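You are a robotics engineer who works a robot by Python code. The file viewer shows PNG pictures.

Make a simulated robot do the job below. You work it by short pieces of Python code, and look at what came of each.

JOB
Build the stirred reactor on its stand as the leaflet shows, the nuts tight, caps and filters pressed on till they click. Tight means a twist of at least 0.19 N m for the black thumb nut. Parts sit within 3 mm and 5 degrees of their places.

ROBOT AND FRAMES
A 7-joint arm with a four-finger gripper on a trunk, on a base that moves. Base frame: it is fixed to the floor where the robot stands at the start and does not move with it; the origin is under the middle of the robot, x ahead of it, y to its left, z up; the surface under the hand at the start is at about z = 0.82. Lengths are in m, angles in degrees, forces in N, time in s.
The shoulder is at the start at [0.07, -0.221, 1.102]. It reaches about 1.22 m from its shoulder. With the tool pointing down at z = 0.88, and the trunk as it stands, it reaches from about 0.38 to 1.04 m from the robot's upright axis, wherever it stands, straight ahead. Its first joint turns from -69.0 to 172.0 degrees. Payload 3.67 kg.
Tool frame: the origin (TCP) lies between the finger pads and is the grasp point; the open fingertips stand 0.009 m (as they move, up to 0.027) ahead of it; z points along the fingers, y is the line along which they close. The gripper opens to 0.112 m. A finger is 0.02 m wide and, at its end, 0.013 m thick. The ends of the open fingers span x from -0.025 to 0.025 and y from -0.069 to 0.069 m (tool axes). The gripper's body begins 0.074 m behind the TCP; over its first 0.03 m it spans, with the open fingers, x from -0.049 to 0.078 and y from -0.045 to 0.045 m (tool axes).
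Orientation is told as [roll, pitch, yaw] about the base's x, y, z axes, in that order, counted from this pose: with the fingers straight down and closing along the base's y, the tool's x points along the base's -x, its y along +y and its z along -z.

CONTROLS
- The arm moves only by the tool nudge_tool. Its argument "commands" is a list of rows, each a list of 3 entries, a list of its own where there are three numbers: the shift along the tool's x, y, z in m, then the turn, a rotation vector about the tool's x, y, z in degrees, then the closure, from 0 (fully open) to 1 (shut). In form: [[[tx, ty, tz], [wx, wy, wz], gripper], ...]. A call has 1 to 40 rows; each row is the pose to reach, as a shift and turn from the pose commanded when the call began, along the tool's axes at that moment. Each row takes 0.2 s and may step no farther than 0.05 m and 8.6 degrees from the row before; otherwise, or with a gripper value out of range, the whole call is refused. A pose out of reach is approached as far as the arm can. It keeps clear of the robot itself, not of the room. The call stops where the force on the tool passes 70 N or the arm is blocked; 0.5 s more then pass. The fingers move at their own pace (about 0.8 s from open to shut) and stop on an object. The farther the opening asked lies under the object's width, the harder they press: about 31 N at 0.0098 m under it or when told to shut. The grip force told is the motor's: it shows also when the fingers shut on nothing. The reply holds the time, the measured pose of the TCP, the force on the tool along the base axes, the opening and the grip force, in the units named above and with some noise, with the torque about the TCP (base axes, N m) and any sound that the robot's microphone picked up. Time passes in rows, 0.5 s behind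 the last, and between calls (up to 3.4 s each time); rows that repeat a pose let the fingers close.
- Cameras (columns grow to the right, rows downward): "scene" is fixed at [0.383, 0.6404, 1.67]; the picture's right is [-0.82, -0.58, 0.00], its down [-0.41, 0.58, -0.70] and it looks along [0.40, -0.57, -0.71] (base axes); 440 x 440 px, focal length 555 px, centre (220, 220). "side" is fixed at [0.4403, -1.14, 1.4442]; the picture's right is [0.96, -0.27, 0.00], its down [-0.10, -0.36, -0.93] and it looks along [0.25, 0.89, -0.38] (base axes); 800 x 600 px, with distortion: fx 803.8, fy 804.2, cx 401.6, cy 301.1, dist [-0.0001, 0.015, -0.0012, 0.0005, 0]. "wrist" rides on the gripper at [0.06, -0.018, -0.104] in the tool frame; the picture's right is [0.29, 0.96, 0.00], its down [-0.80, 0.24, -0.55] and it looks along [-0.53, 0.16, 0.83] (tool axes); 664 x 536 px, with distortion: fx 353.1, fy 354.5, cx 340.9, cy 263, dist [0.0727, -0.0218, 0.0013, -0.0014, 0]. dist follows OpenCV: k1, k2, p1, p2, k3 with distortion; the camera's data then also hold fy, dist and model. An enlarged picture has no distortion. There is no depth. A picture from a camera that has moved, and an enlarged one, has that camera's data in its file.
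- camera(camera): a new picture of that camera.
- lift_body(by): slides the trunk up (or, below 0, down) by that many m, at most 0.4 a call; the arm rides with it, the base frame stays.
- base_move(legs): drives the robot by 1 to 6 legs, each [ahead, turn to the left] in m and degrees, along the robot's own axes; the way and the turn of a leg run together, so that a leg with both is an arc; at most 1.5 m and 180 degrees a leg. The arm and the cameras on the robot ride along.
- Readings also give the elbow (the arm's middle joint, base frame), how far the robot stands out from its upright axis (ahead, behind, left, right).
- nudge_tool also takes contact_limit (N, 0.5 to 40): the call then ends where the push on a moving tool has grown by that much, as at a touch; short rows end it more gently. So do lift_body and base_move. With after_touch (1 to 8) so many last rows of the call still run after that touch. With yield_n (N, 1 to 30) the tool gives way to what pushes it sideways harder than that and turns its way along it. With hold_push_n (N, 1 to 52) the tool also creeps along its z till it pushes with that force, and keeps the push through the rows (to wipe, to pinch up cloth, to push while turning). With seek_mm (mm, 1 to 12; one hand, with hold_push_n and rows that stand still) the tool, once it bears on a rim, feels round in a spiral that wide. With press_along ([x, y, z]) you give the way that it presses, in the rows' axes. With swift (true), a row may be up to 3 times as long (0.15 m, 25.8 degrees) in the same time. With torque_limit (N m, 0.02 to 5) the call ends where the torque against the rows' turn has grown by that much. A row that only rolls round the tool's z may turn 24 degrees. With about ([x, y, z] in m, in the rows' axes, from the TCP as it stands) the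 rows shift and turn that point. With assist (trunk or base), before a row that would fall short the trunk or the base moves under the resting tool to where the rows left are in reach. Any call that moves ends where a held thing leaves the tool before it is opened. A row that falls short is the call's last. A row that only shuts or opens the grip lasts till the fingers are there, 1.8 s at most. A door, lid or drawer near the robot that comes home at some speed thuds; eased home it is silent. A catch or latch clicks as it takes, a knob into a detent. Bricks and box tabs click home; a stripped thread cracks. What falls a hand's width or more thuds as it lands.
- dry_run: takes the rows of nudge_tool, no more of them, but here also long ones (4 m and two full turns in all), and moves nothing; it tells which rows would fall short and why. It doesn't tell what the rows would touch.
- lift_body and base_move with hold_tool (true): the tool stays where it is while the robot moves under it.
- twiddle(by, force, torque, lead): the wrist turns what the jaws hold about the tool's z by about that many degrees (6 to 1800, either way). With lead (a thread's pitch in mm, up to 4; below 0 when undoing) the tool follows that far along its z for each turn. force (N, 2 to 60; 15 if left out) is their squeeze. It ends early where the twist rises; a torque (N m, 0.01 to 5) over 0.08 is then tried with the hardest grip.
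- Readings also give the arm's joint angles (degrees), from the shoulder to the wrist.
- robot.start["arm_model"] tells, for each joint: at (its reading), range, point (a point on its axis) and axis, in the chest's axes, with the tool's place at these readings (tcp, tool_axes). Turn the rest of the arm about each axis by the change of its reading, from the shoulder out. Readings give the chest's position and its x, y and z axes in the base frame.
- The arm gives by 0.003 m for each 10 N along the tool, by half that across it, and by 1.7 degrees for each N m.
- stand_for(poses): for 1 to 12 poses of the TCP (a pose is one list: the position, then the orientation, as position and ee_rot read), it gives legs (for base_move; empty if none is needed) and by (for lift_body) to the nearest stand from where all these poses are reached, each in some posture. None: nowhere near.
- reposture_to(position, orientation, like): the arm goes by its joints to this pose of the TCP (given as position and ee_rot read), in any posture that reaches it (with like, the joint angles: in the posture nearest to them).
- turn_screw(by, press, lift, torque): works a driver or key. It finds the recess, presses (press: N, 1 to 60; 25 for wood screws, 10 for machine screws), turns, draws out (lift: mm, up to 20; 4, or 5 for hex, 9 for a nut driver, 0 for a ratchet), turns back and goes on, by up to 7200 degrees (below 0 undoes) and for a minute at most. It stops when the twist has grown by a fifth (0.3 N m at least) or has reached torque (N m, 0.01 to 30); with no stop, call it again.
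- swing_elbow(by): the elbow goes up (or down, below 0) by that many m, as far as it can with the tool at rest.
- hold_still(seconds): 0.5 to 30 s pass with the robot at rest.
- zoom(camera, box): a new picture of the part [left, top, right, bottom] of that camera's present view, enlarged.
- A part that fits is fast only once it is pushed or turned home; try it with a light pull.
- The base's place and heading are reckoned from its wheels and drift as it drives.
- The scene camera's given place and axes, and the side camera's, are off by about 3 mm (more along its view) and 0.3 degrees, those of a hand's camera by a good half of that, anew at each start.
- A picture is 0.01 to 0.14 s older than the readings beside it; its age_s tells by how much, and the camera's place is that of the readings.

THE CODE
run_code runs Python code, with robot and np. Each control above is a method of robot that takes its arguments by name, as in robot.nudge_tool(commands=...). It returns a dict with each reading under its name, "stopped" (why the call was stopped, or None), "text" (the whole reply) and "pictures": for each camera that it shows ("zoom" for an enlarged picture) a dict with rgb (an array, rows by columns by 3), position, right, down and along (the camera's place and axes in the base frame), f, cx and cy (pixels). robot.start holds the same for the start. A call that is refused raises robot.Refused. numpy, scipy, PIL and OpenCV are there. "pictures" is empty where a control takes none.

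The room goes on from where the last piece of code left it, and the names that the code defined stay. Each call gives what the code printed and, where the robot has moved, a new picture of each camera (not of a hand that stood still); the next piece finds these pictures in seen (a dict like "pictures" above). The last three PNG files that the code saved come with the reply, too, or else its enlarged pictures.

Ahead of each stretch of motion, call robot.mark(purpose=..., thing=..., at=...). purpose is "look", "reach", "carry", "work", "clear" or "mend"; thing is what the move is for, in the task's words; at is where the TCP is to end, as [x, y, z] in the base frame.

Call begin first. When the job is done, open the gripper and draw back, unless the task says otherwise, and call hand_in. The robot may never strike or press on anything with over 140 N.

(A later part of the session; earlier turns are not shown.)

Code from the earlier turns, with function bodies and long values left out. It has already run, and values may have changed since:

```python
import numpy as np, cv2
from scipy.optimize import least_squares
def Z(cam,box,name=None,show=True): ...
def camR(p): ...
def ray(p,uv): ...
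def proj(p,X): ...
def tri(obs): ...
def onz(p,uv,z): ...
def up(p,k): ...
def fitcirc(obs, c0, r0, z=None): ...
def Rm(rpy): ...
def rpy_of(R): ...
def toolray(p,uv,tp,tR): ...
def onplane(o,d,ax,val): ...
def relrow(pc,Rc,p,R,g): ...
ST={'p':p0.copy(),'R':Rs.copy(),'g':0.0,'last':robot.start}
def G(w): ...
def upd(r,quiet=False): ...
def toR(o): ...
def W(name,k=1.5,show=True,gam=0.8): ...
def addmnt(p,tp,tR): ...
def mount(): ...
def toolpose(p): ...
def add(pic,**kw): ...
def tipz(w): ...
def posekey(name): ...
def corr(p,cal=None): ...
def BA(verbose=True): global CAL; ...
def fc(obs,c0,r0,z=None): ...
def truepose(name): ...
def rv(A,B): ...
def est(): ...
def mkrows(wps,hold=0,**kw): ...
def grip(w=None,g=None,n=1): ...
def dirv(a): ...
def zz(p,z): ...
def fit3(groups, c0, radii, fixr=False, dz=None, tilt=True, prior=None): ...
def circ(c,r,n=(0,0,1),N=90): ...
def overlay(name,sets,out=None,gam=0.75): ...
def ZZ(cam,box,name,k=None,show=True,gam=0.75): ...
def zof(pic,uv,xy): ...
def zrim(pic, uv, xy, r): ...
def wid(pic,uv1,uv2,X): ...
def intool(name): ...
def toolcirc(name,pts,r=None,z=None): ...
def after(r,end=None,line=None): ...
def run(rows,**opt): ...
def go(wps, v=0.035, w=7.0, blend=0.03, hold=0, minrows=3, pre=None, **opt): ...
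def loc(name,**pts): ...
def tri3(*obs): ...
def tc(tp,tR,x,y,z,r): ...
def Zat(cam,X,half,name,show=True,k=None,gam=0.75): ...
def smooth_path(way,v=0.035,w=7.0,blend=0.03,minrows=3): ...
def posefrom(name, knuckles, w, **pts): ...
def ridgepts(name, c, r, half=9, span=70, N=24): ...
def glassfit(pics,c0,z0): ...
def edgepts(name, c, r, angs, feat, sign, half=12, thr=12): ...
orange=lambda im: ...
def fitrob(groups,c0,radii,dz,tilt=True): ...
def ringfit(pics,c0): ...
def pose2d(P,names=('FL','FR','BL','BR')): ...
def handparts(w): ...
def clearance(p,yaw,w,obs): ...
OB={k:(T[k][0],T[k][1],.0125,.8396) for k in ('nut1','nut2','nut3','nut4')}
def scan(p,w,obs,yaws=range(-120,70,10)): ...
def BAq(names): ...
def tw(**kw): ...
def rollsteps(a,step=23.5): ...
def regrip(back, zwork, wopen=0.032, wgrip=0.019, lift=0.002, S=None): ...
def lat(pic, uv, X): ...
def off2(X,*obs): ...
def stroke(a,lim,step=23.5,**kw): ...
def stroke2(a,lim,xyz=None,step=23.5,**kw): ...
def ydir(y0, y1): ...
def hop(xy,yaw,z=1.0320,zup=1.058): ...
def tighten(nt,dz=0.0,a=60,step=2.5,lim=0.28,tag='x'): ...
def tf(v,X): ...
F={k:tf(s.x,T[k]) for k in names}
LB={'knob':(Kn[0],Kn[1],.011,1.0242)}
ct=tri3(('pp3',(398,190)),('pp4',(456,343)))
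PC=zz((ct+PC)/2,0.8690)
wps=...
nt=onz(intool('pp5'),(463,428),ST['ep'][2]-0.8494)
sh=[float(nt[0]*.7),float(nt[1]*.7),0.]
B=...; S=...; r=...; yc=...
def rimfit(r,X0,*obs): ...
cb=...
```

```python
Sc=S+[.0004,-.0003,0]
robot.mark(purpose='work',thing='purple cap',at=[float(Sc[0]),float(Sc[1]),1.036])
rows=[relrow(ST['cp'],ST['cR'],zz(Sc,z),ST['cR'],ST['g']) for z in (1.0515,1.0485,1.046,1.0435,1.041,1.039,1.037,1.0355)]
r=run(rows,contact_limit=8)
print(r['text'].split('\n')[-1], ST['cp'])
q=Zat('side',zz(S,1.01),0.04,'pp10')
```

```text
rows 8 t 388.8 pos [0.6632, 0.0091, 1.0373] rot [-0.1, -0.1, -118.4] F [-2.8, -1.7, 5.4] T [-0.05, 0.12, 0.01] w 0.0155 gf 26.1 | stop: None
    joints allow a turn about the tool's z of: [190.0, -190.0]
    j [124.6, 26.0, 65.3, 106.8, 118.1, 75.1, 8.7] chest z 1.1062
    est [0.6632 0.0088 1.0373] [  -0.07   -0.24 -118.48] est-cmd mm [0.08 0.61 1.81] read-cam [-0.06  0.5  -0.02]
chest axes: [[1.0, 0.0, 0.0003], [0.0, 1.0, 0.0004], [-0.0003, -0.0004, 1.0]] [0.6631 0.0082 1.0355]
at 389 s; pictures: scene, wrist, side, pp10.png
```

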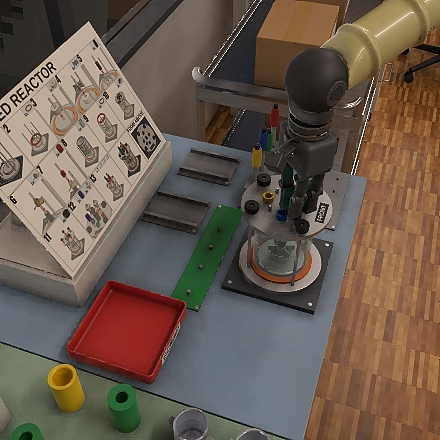

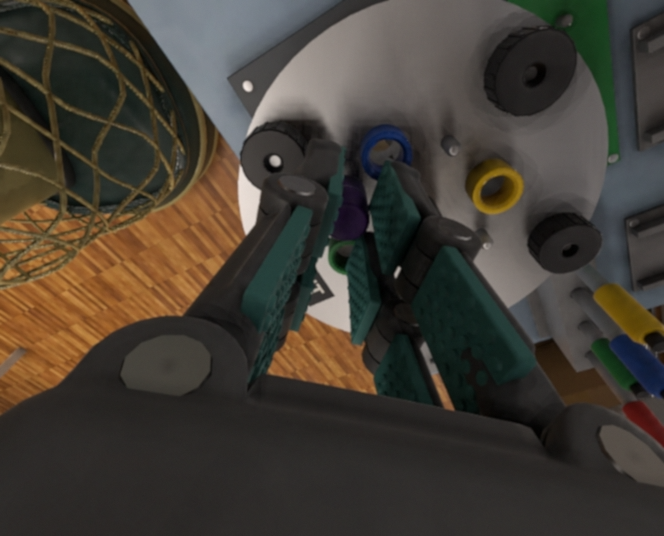

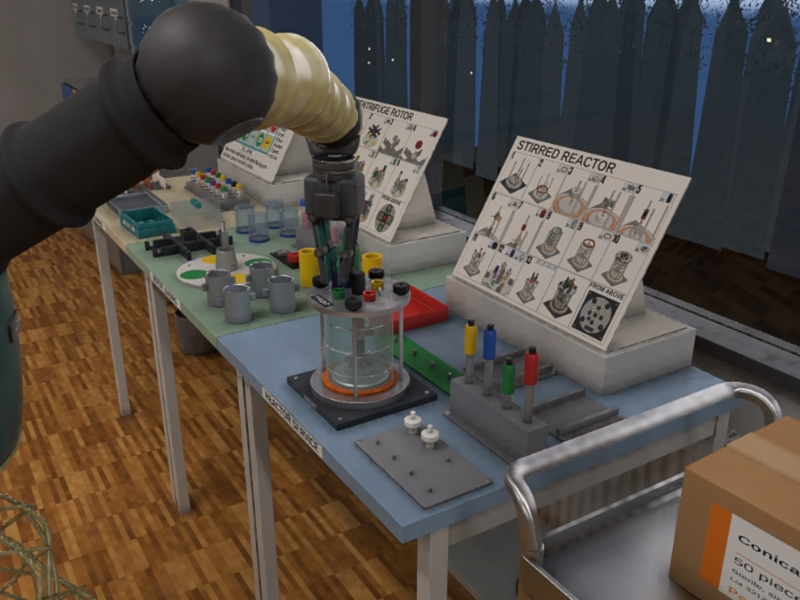

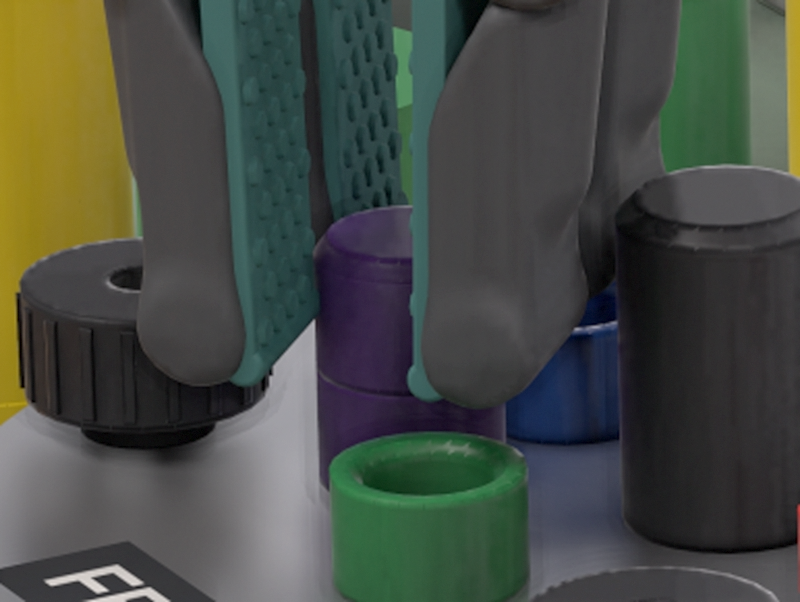

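```python
Sc=S+[0,-.0005,0]
z0=ST['cp'][2]
rows=[relrow(ST['cp'],ST['cR'],zz(Sc,z0-d),ST['cR'],ST['g']) for d in (.001,.002,.003,.004)]
r=run(rows)
print(r['text'])
```

```text
rows 4 t 389.8 pos [0.6632, 0.0085, 1.0358] rot [0.1, 0.0, -118.4] F [-2.8, -2.3, 11.1] T [-0.08, 0.06, 0.03] w 0.0155 gf 26.1 | stop: None
    joints allow a turn about the tool's z of: [190.0, -190.0] / heard: snap
    j [124.6, 26.0, 65.2, 107.0, 117.8, 74.9, 8.9] chest z 1.1067
    est [0.6627 0.0086 1.0358] [   0.22   -0.15 -118.43] est-cmd mm [-0.02  0.56  4.26] read-cam [ 0.95 -0.18  0.08]
time: 389.8
position: [0.6632, 0.0085, 1.0358]
ee_rot: [0.1, 0.0, -118.4]
contact_force: [-2.8, -2.3, 11.1]
ft_torque: [-0.08, 0.06, 0.03]
width: 0.0155
grip_force: 26.1
joint angles: [124.6, 26.0, 65.2, 107.0, 117.8, 74.9, 8.9]
elbow: [0.4741, -0.4181, 1.3677]
joints allow a turn about the tool's z of: [190.0, -190.0]
trunk travel left (down, up): [-0.554, 0.286]
robot x, y, heading: [0.0024, -0.0006, -0.0]
stands out: [0.718, 0.28, 0.3, 0.507]
chest position: [-0.001, -0.0009, 1.1067]
chest axes: [[1.0, 0.0, 0.0006], [0.0, 1.0, 0.0005], [-0.0006, -0.0005, 1.0]]
heard: snap
at 390 s; pictures: scene, wrist, side
```

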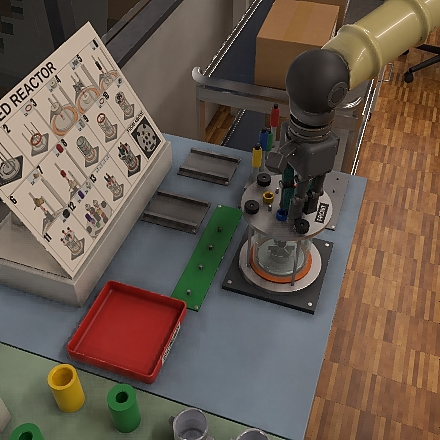

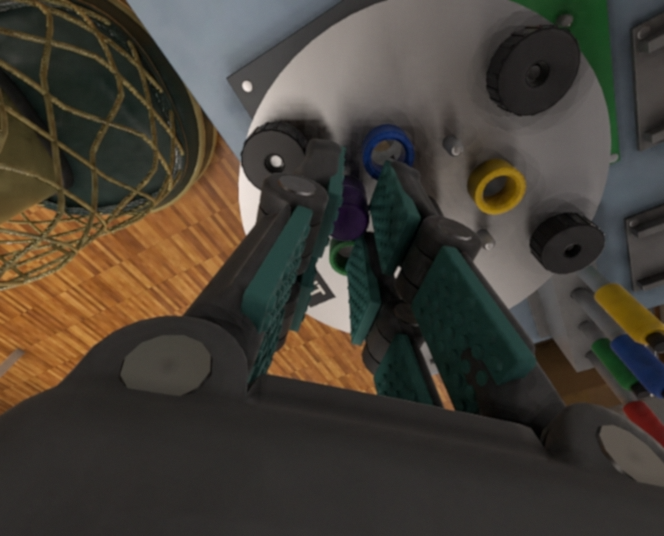

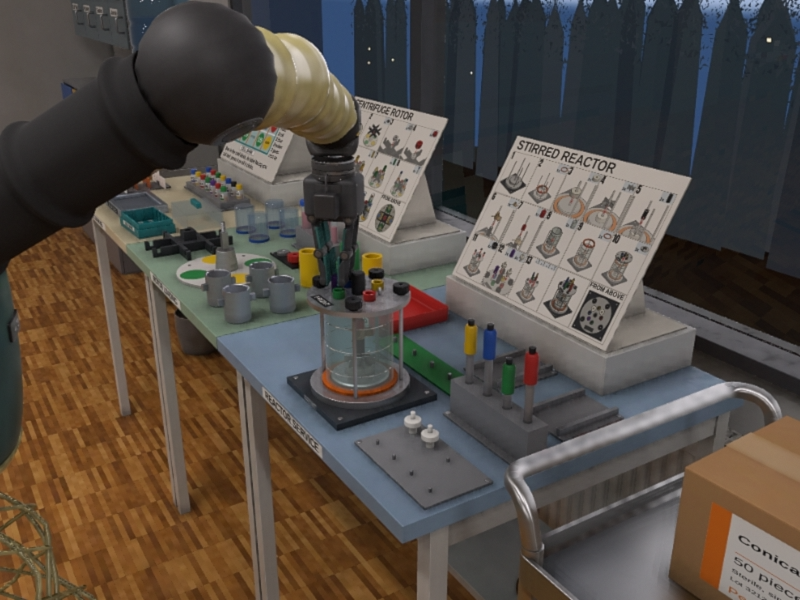

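```python
Sc=S+[-.0004,-.0006,0]
rows=[relrow(ST['cp'],ST['cR'],zz(Sc,z),ST['cR'],ST['g']) for z in (1.0335,1.0353,1.0365)]
r=run(rows)
q=Zat('side',zz(S,1.01),0.04,'pp11')
```

```text
rows 3 t 390.9 pos [0.6632, 0.0084, 1.0358] rot [0.1, 0.0, -118.4] F [-0.6, 0.9, 0.1] T [-0.04, -0.05, -0.03] w 0.0155 gf 25.3 | stop: None
    joints allow a turn about the tool's z of: [190.0, -190.0]
    j [124.7, 26.1, 65.2, 107.1, 117.8, 74.9, 8.9] chest z 1.1067
    est [0.6627 0.0085 1.0358] [   0.22   -0.13 -118.38] est-cmd mm [ 0.37  0.56 -0.75] read-cam [ 0.97 -0.19  0.09]
at 391 s; pictures: scene, wrist, side, pp11.png
```

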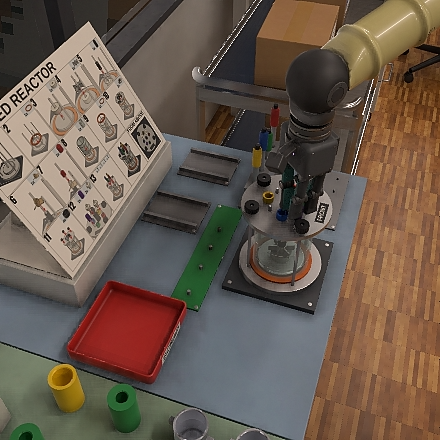

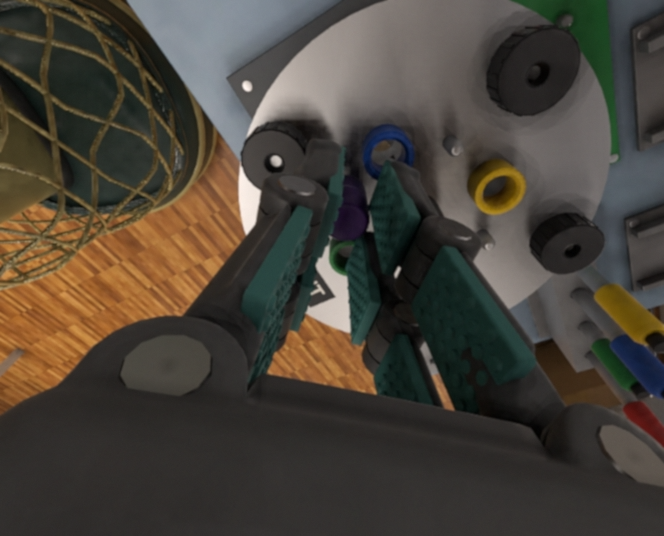

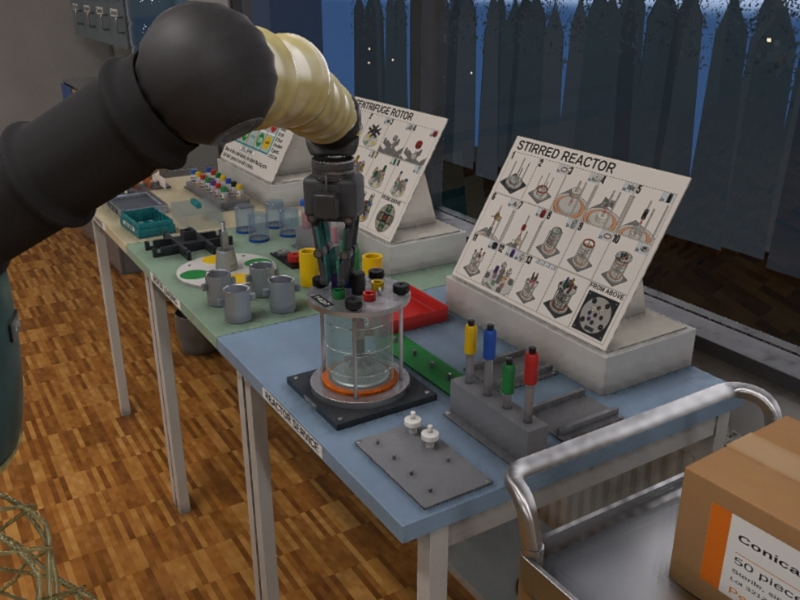

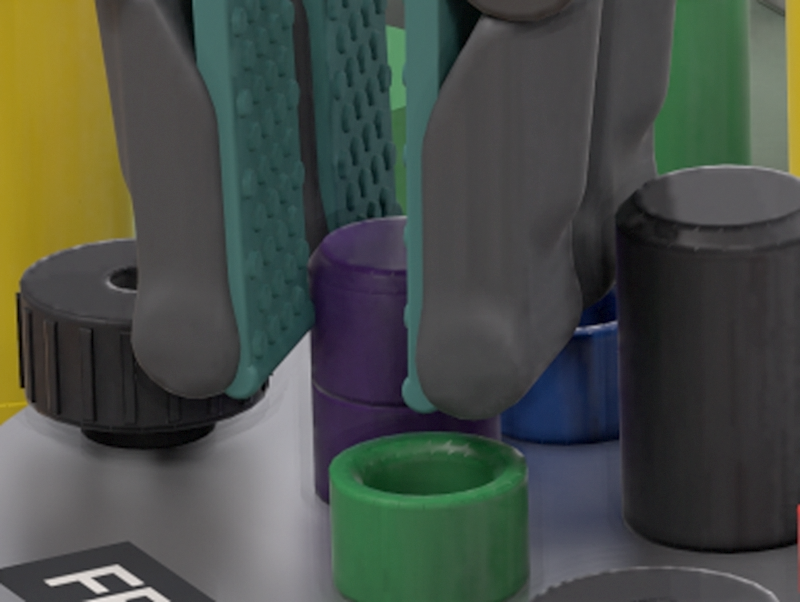

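```python
rows=[relrow(ST['cp'],ST['cR'],zz(Sc,z),ST['cR'],ST['g']) for z in (1.0374,1.0381)]
r=run(rows)
q=Zat('side',zz(S,1.01),0.04,'pp12')
```

```text
rows 2 t 391.5 pos [0.6631, 0.0084, 1.0358] rot [0.1, 0.1, -118.4] F [1.5, 3.0, -2.5] T [0.06, -0.13, -0.01] w 0.0155 gf 25.4 | stop: None
    joints allow a turn about the tool's z of: [190.0, -190.0]
    j [124.7, 26.1, 65.2, 107.2, 117.8, 74.8, 8.9] chest z 1.1067
    est [0.6627 0.0085 1.0357] [   0.24   -0.02 -118.41] est-cmd mm [ 0.32  0.54 -2.35] read-cam [ 0.86 -0.16  0.1 ]
at 392 s; pictures: scene, wrist, side, pp12.png
```

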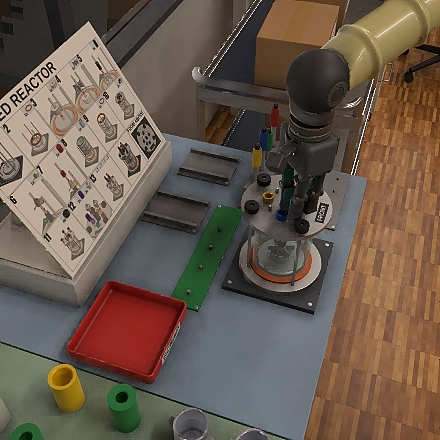

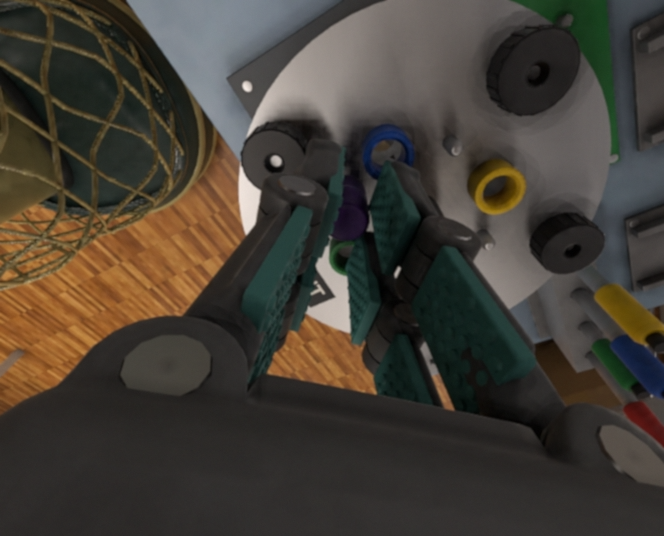

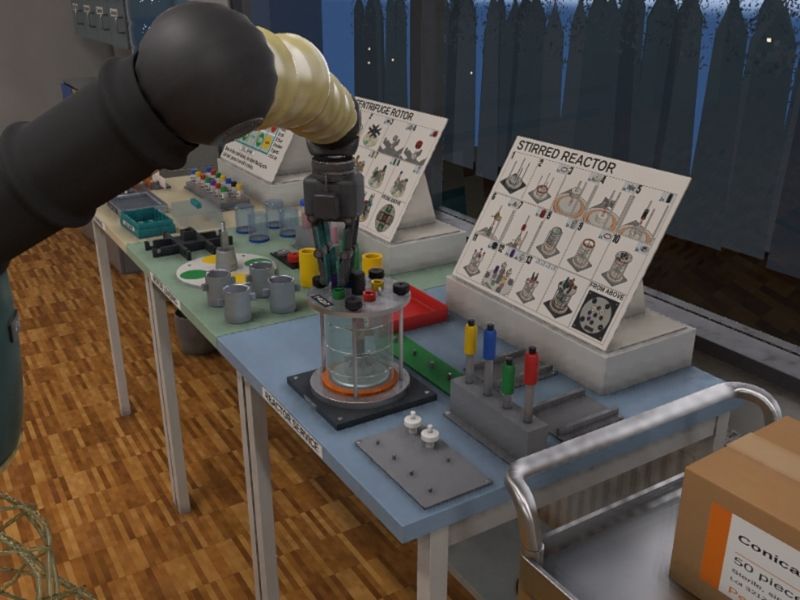

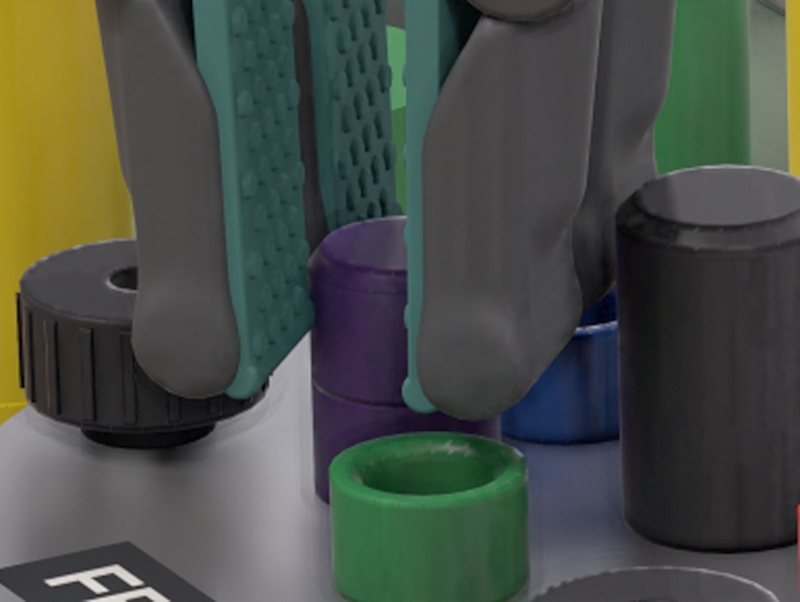

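```python
mid=(zz(OB['filt1'][:2],.842)+zz(OB['filt2'][:2],.842))/2
q=Zat('side',mid,0.04,'ff1')
q=Zat('scene',mid,0.05,'ff2')
print(OB['filt1'],OB['filt2'])
```

```text
(np.float64(0.7356152494871895), np.float64(-0.16061515588850522), 0.0122, 0.858) (np.float64(0.7478676254158739), np.float64(-0.20377138393983207), 0.0122, 0.858)
at 392 s; pictures: ff1.png, ff2.png
```

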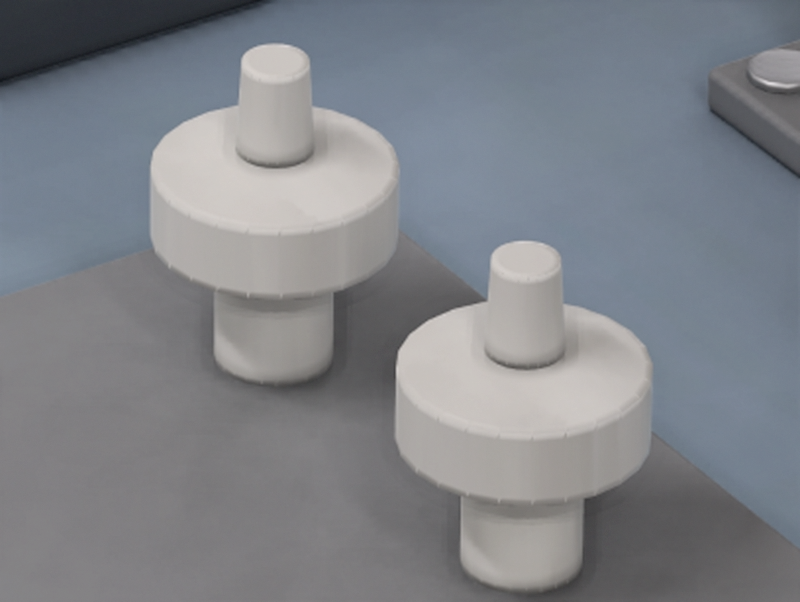

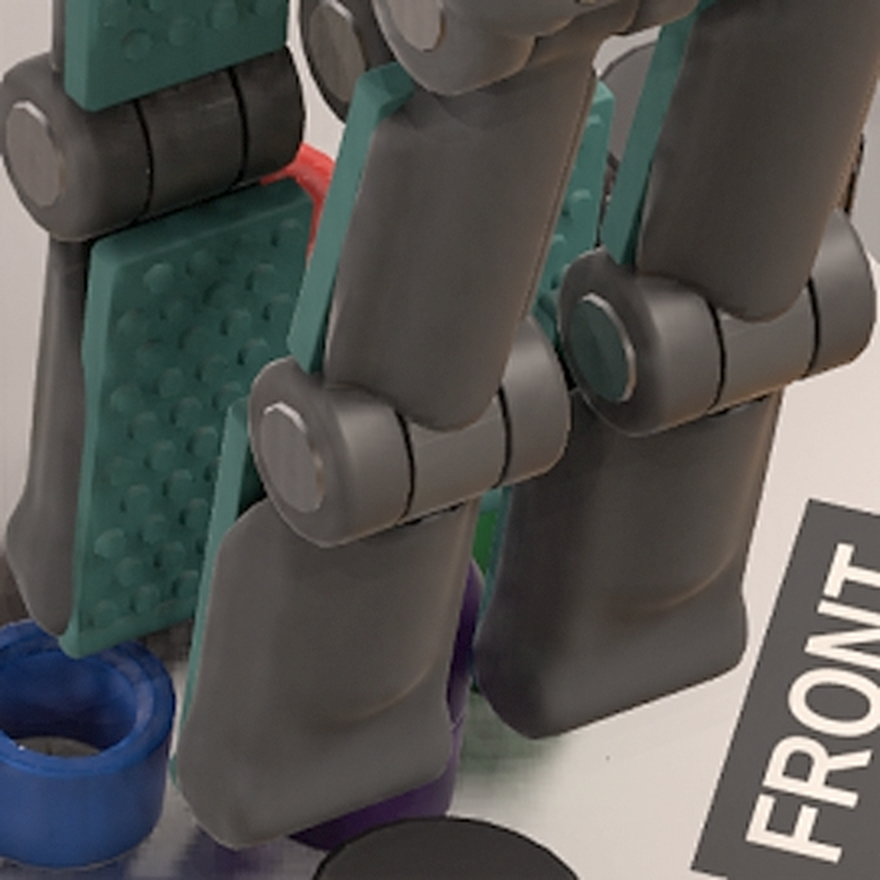

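```python
for n,uv in (('filt1',(275,62)),('filt2',(526,260))):
    X=zz(OB[n][:2],.8577); print(n,lat('ff1',uv,X),zof('ff1',uv,X))
X=zz(OB['filt2'][:2],.8577)
print('disc edge top',zrim('ff1',(524,438),X,.01225),'bottom',zrim('ff1',(523,499),X,.01225),'foot',zrim('ff1',(521,591),X,.0058),'d',wid('ff1',(396,400),(652,400),X))
PF=zz(OB['filt2'][:2],0.8692)
scan(PF,0.033,{k:v for k,v in OB.items() if k!='filt2'},yaws=range(-120,0,10))
LB['cap']=(F['LpP'][0],F['LpP'][1],.0094,1.016)
scan(zz(F['LpL'],1.0353),0.0222,LB,yaws=range(-125,-112,2)); scan(zz(F['LpL'],1.0353),0.027,LB,yaws=range(-125,-112,2))
```

```text
filt1 (array([ 0.9578, -0.2874]), -0.0001429339169820481) 0.857415353705188
filt2 (array([ 0.9504, -0.3111]), 0.00012030048369724828) 0.8574620354897887
disc edge top 0.845061525528162 bottom 0.8382510814040808 foot 0.8238332202953236 d 0.024705866034763074
-120:-5(filt1) -110:-1(filt1) -100:3(filt1) -90:6(filt1) -80:11(filt1) -70:12(filt1) -60:7(filt1) -50:4(filt1) -40:-0(filt1) -30:-5(filt1) -20:-5(filt1) -10:-1(filt1)
-125:1(knob) -123:2(knob) -121:3(knob) -119:4(knob) -117:3(knob) -115:2(knob) -113:1(knob)
-125:3(knob) -123:4(knob) -121:3(cap) -119:3(cap) -117:3(cap) -115:3(cap) -113:3(knob)
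at 392 s; pictures: none, as the robot has not moved
```

```python
out=dirv(151.3)*.0007
robot.mark(purpose='clear',thing='purple cap',at=[float(Sc[0]),float(Sc[1]),1.06])
r=go([(zz(Sc+out,1.044),yc,G(.0195)),(zz(Sc+out,1.060),yc,None)],v=0.012,pre=0.0195,minrows=2)
robot.mark(purpose='reach',thing='white filter',at=[float(x) for x in PF])
wps=[([0.668,-0.01,1.072],-115,G(.033)),([0.742,-0.195,1.062],-80,None),(zz(PF,0.915),-74,None),(PF+[0,0,.016],-74,None),(PF+[0,0,.005],-74,None),(PF,-74,None)]
r=go(wps,v=0.033,w=8.2,blend=0.025)
q=ZZ('wrist',[280,150,420,280],'ff3')
```

```text
rows 5 t 393.7 pos [0.6624, 0.0096, 1.0592] rot [0.1, 0.1, -118.4] F [0.7, -0.8, -0.1] T [-0.02, 0.03, -0.02] w 0.0198 gf 0.1 | stop: None
    joints allow a turn about the tool's z of: [190.0, -190.0]
    j [125.9, 26.2, 66.1, 106.3, 119.3, 76.4, 8.1] chest z 1.1068
    est [0.6622 0.0093 1.0592] [   0.21   -0.02 -118.45] est-cmd mm [ 0.49  1.02 -0.75] read-cam [ 0.35  0.62 -0.09]
rows 17 t 397.4 pos [0.748, -0.2037, 0.8686] rot [-0.1, 0.1, -73.7] F [-0.6, 0.0, -0.3] T [0.0, -0.02, 0.0] w 0.0329 gf 0.1 | stop: None
    joints allow a turn about the tool's z of: [260.0, -120.0]
    j [110.2, 43.3, 60.7, 103.1, 101.5, 72.5, -52.1] chest z 1.1069
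    est [ 0.7483 -0.2035  0.8682] [ -0.24   0.05 -73.69] est-cmd mm [ 0.44  0.26 -1.01] read-cam [-0.61 -0.39  0.82]
at 397 s; pictures: scene, wrist, side, ff3.png
```

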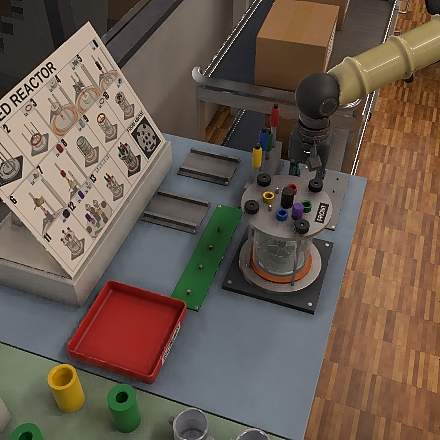

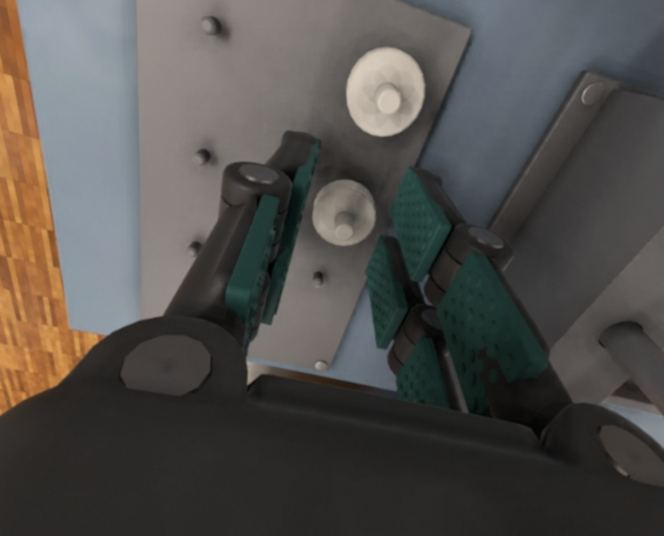

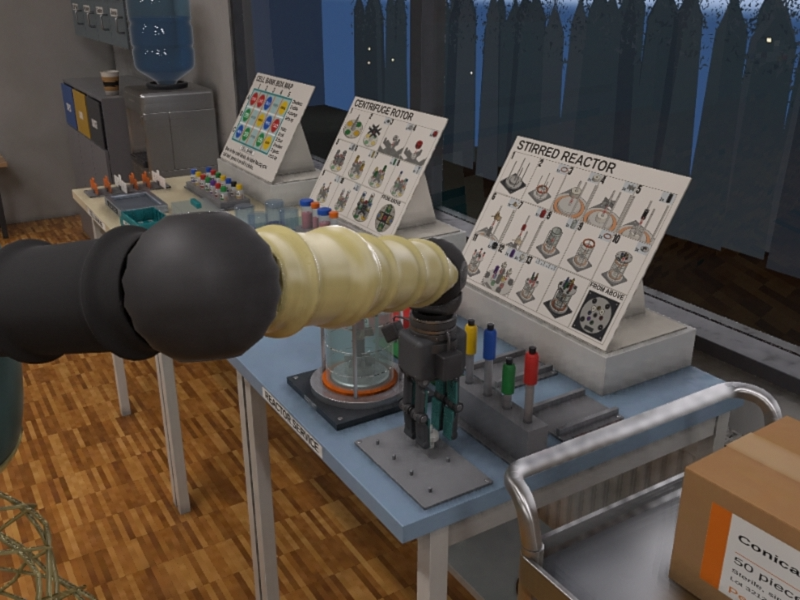

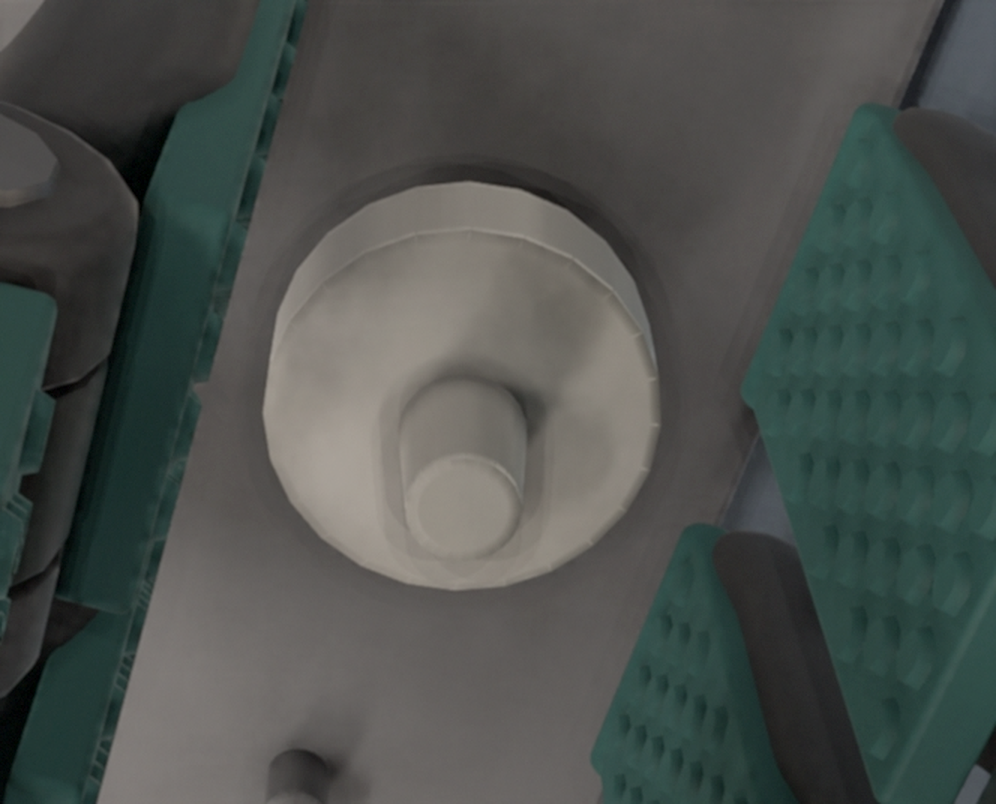

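```python
nt=onz(intool('ff3'),(463,507),ST['ep'][2]-0.8575); print('stem in tool',nt)
sh=[float(nt[0]*.7),float(nt[1]*.7),-.0003]
r=run([[sh,[0,0,0],G(.012)]])
zc=ST['ep'][2]
q=ZZ('wrist',[280,150,420,280],'ff4',show=False)
if 0.020<r['width']<0.0245:
    OB.pop('filt2',None)
    S=zz(F['LpL'],0); B=zz(S,1.0008); H=zz(S,1.0535); yc=-119
    robot.mark(purpose='carry',thing='white filter',at=[float(S[0]),float(S[1]),1.0353])
    r=go([(zz(ST['cp'],0.915),-74,None),([0.745,-0.175,1.082],-90,None),(zz(S,1.086),yc,None),(H+[0,0,.010],yc,None),(H+[0,0,.003],yc,None),(H,yc,None)],v=0.033,blend=0.03)
    q=ZZ('wrist',[280,150,420,280],'ff5')
    q=Zat('side',zz(S,1.015),0.04,'ff6')
    q=Zat('scene',zz(S,1.015),0.04,'ff7')
```

```text
stem in tool [ 0.0003 -0.0005  0.0107]
rows 1 t 397.9 pos [0.7478, -0.2037, 0.8697] rot [-0.1, 0.1, -73.7] F [-0.4, -1.0, -0.4] T [0.04, 0.01, 0.03] w 0.0224 gf 29.7 | stop: None
    joints allow a turn about the tool's z of: [260.0, -120.0]
    j [110.3, 43.5, 60.7, 103.2, 101.5, 72.5, -52.1] chest z 1.1069
    est [ 0.7483 -0.2039  0.8694] [ -0.09   0.13 -73.76] est-cmd mm [ 0.82 -0.2  -0.13] read-cam [-0.95  0.35  0.65]
rows 18 t 402.0 pos [0.7099, 0.0231, 1.0519] rot [0.0, 0.1, -118.7] F [0.3, -0.2, 0.7] T [-0.01, 0.0, -0.01] w 0.0224 gf 29.8 | stop: None
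    joints allow a turn about the tool's z of: [200.0, -180.0]
    j [123.5, 23.2, 65.6, 99.3, 119.3, 76.8, 4.6] chest z 1.107
    est [0.7098 0.0224 1.0524] [   0.08    0.17 -118.64] est-cmd mm [ 0.47  0.19 -1.12] read-cam [ 0.11  1.34 -0.96]
at 402 s; pictures: scene, wrist, side, ff5.png, ff6.png, ff7.png
```

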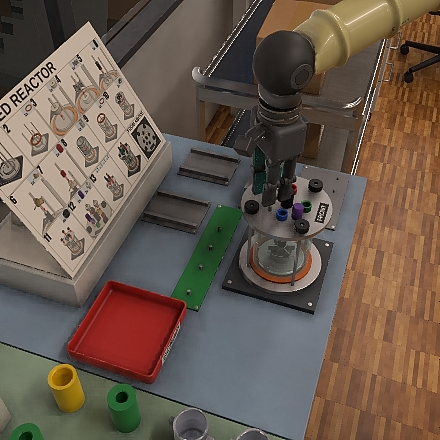

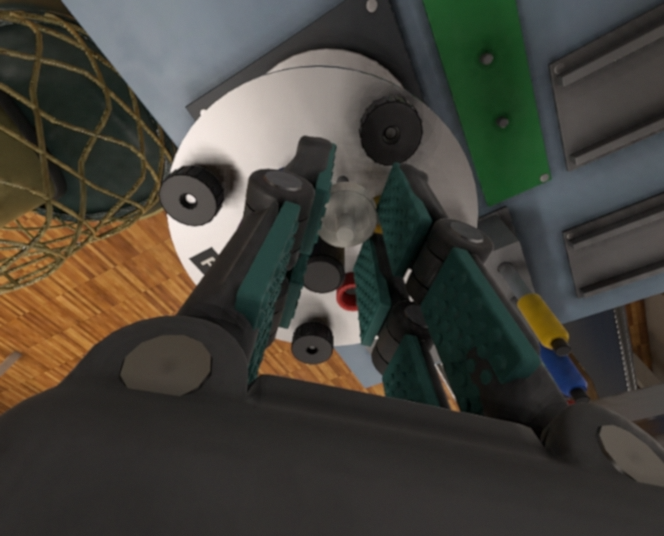

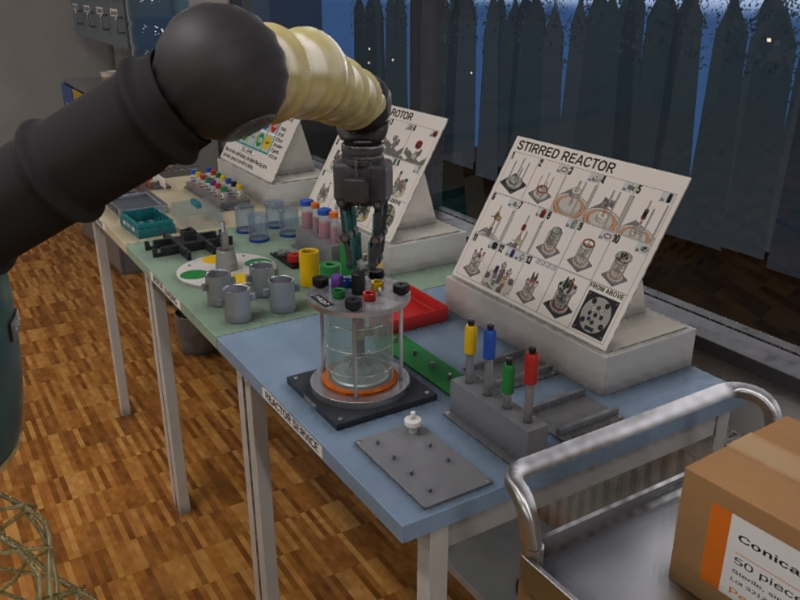

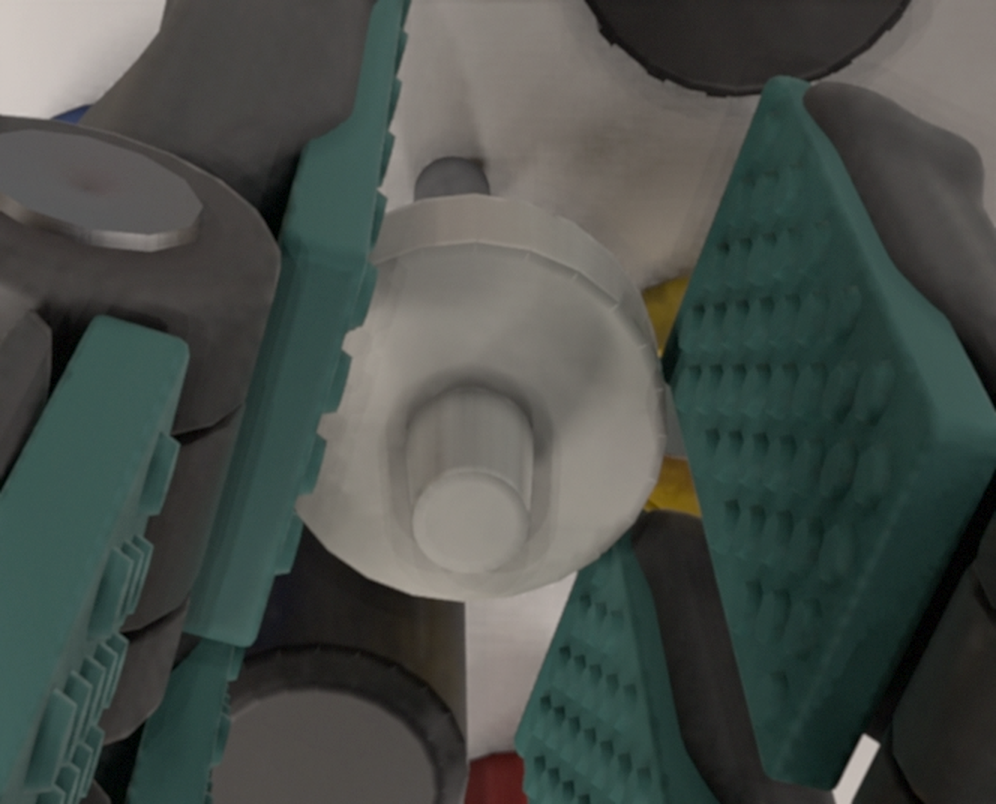

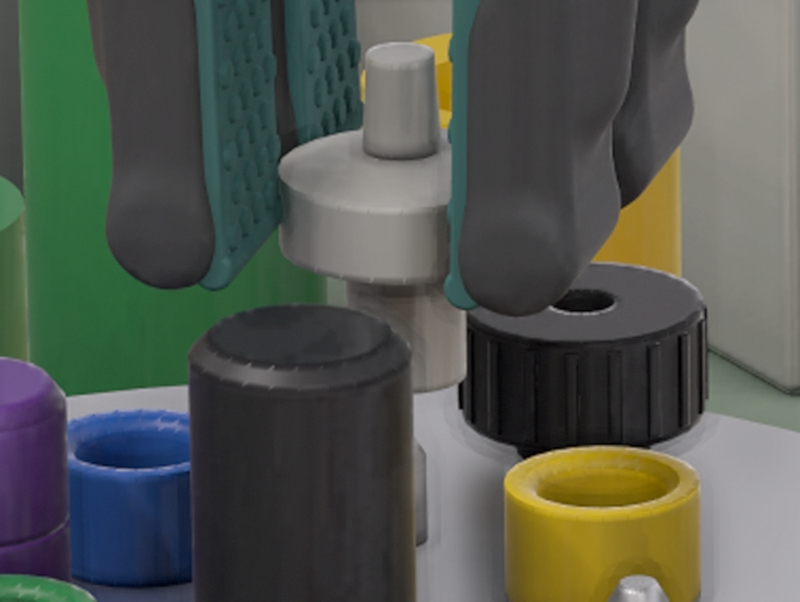

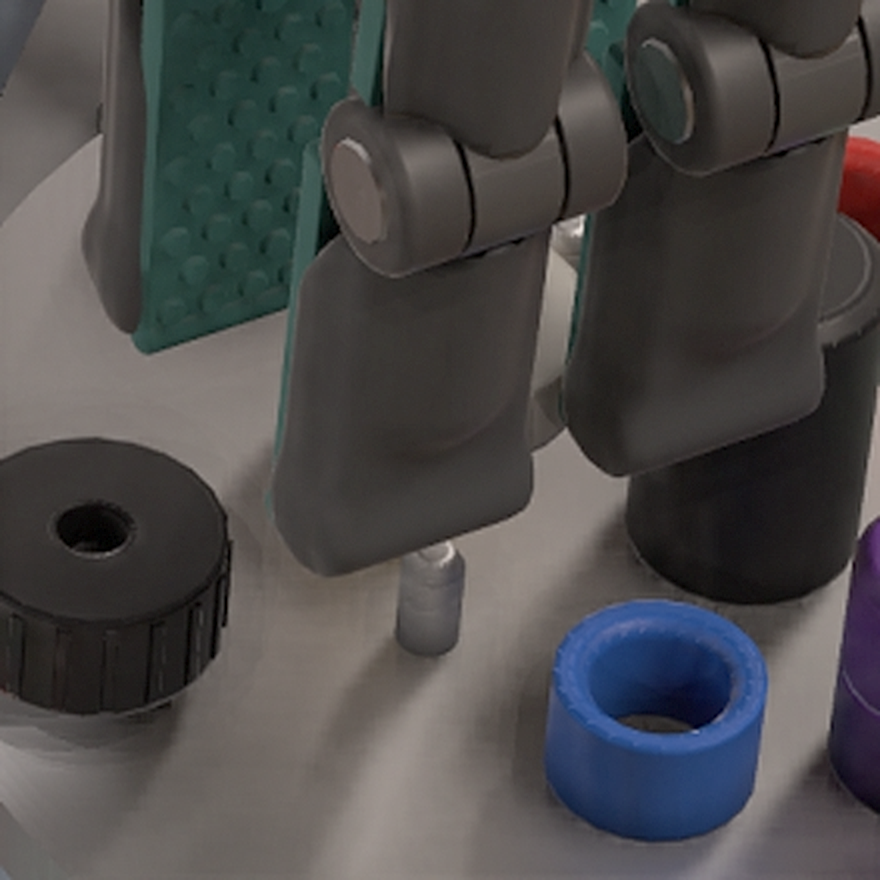

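```python
print('side: foot',lat('ff6',(406,330),B),'stem',lat('ff6',(400,56),B),'pin right edge',lat('ff6',(427,500),B))
print('scene pin',lat('ff7',(430,600),B))
zs=zof('ff6',(400,56),B); print('stem top z',zs,'foot z',zrim('ff6',(415,392),B,.0059))
it=intool('ff5'); zt=ST['ep'][2]
st=onz(it,(470,521),zt-zs); print('stem top in tool',st)
dk=toolcirc('ff5',[(372,262),(420,246),(475,242),(540,257),(600,290),(660,400),(640,510),(580,572),(470,600),(370,575),(305,525)],r=.01225)
pb=toolcirc('ff5',[(415,192),(424,168),(453,157),(480,167),(490,192)],z=zt-.9903,r=.00285)
print('pin base in base',ST['ep']+ST['eR']@pb[:3],B)
print('pred foot',(ST['ep']+ST['eR']@np.array([dk[0],dk[1],.0457])-B)*1000)
```

```text
side: foot (array([ 0.9744, -0.225 ]), 0.0006312907965825536) stem (array([ 0.9744, -0.2249]), 0.0005254375290683641) pin right edge (array([ 0.974 , -0.2265]), 0.0024404834354558916)
scene pin (array([-0.8841, -0.4672]), 0.0007112265970347043)
stem top z 1.0414400897021552 foot z 1.007901077955767
stem top in tool [-0.0006  0.0002  0.0109]
in tool mm [ 0.17 -0.18 20.91 12.25] rms 0.13
in tool mm [-0.22 -0.81 62.08  2.85] rms 0.05
pin base in base [0.7092 0.0228 0.9903] [0.7094 0.0222 1.0008]
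pred foot [0.5211 0.5161 5.8785]
at 402 s; pictures: none, as the robot has not moved
```

```python
Sc=S+[-.0008,0,0]
robot.mark(purpose='work',thing='white filter',at=[float(Sc[0]),float(Sc[1]),1.0353])
rows=[relrow(ST['cp'],ST['cR'],zz(Sc,z),ST['cR'],ST['g']) for z in (1.052,1.049,1.0465,1.044,1.0415,1.039,1.0372,1.0358)]
r=run(rows,contact_limit=7)
print(ST['cp'])
q=Zat('side',zz(S,1.01),0.04,'ff8')
```

```text
rows 8 t 403.9 pos [0.708, 0.0216, 1.0369] rot [0.0, -0.2, -119.1] F [0.1, 1.2, 0.0] T [0.07, 0.0, 0.03] w 0.0224 gf 29.9 | stop: None
    joints allow a turn about the tool's z of: [200.0, -180.0]
    j [122.8, 23.0, 64.8, 99.8, 118.6, 75.8, 5.5] chest z 1.107
    est [0.708  0.022  1.0366] [  -0.02   -0.25 -119.18] est-cmd mm [-0.57 -0.24  0.83] read-cam [ 0.01 -0.81  0.54]
[0.7086 0.0222 1.0358]
at 404 s; pictures: scene, wrist, side, ff8.png
```

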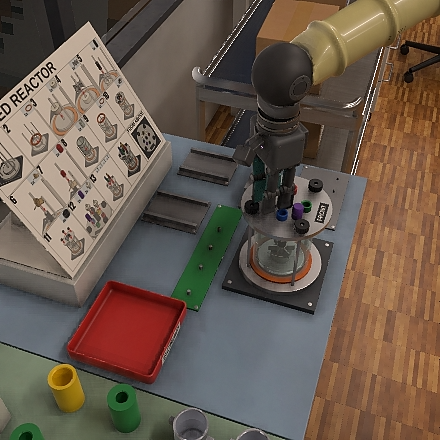

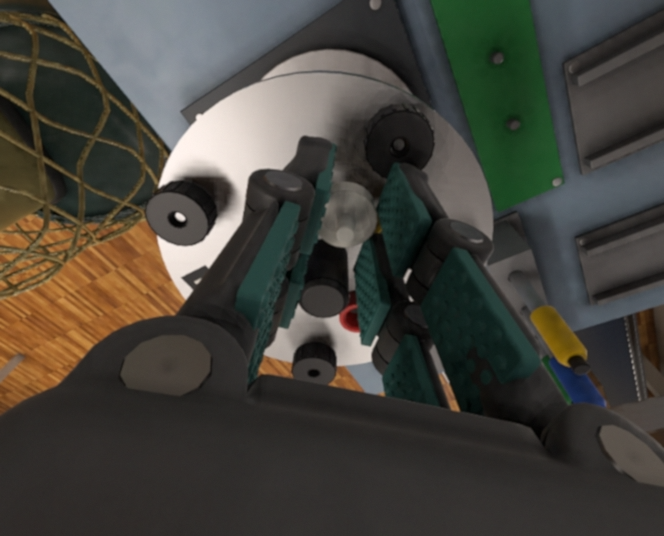

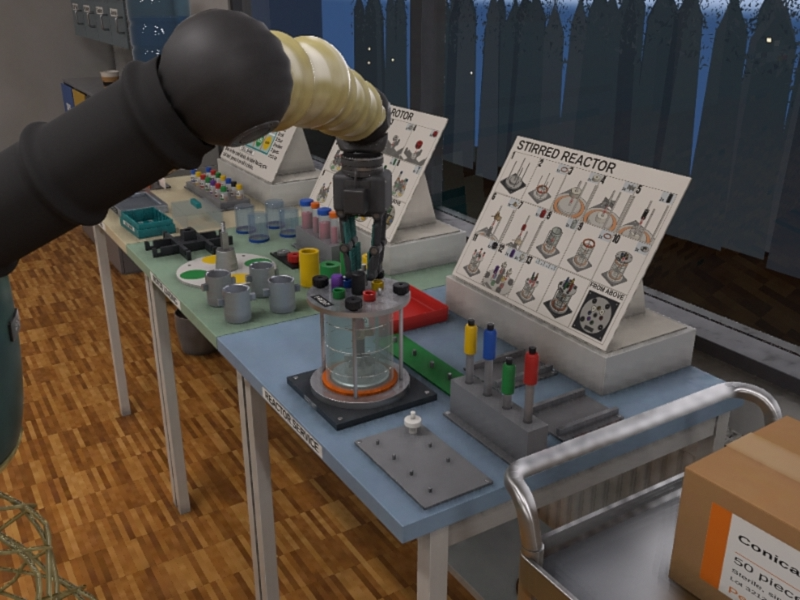

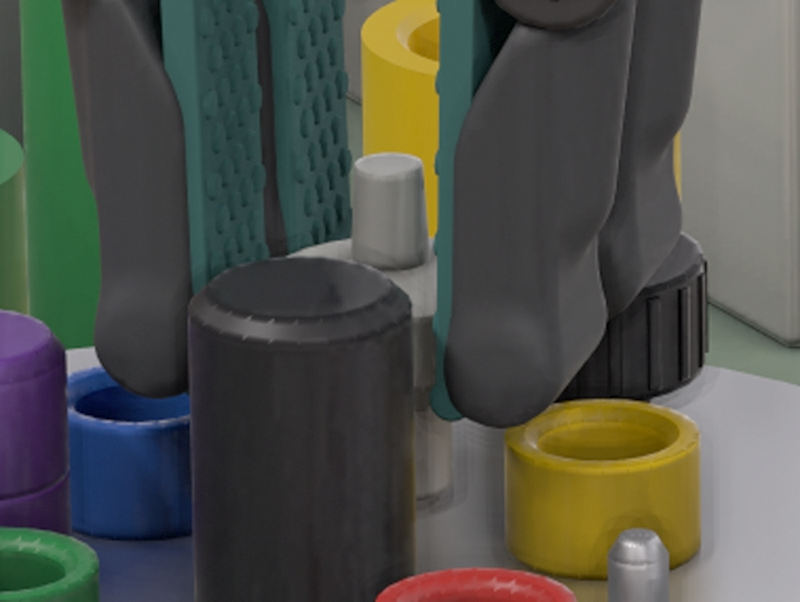

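```python
print('stem top z',zof('ff8',(389,165),B))
Sc=S+[-.0005,0,0]
z0=ST['cp'][2]
rows=[relrow(ST['cp'],ST['cR'],zz(Sc,z0-d),ST['cR'],ST['g']) for d in (.0012,.0024,.0036,.0046,.0055)]
r=run(rows)
q=Zat('side',zz(S,1.01),0.04,'ff9')
```

```text
stem top z 1.0250166027411896
rows 5 t 404.9 pos [0.7093, 0.0227, 1.0349] rot [0.1, -0.1, -119.1] F [2.2, -1.6, 12.3] T [0.0, -0.05, 0.0] w 0.0224 gf 29.9 | stop: None
    joints allow a turn about the tool's z of: [200.0, -180.0] / heard: snap
    j [122.7, 22.9, 64.8, 99.8, 118.4, 75.6, 5.6] chest z 1.1071
    est [0.709  0.0225 1.0351] [   0.15   -0.09 -119.13] est-cmd mm [0.16 0.3  4.78] read-cam [ 0.54  0.3  -0.35]
at 405 s; pictures: scene, wrist, side, ff9.png
```

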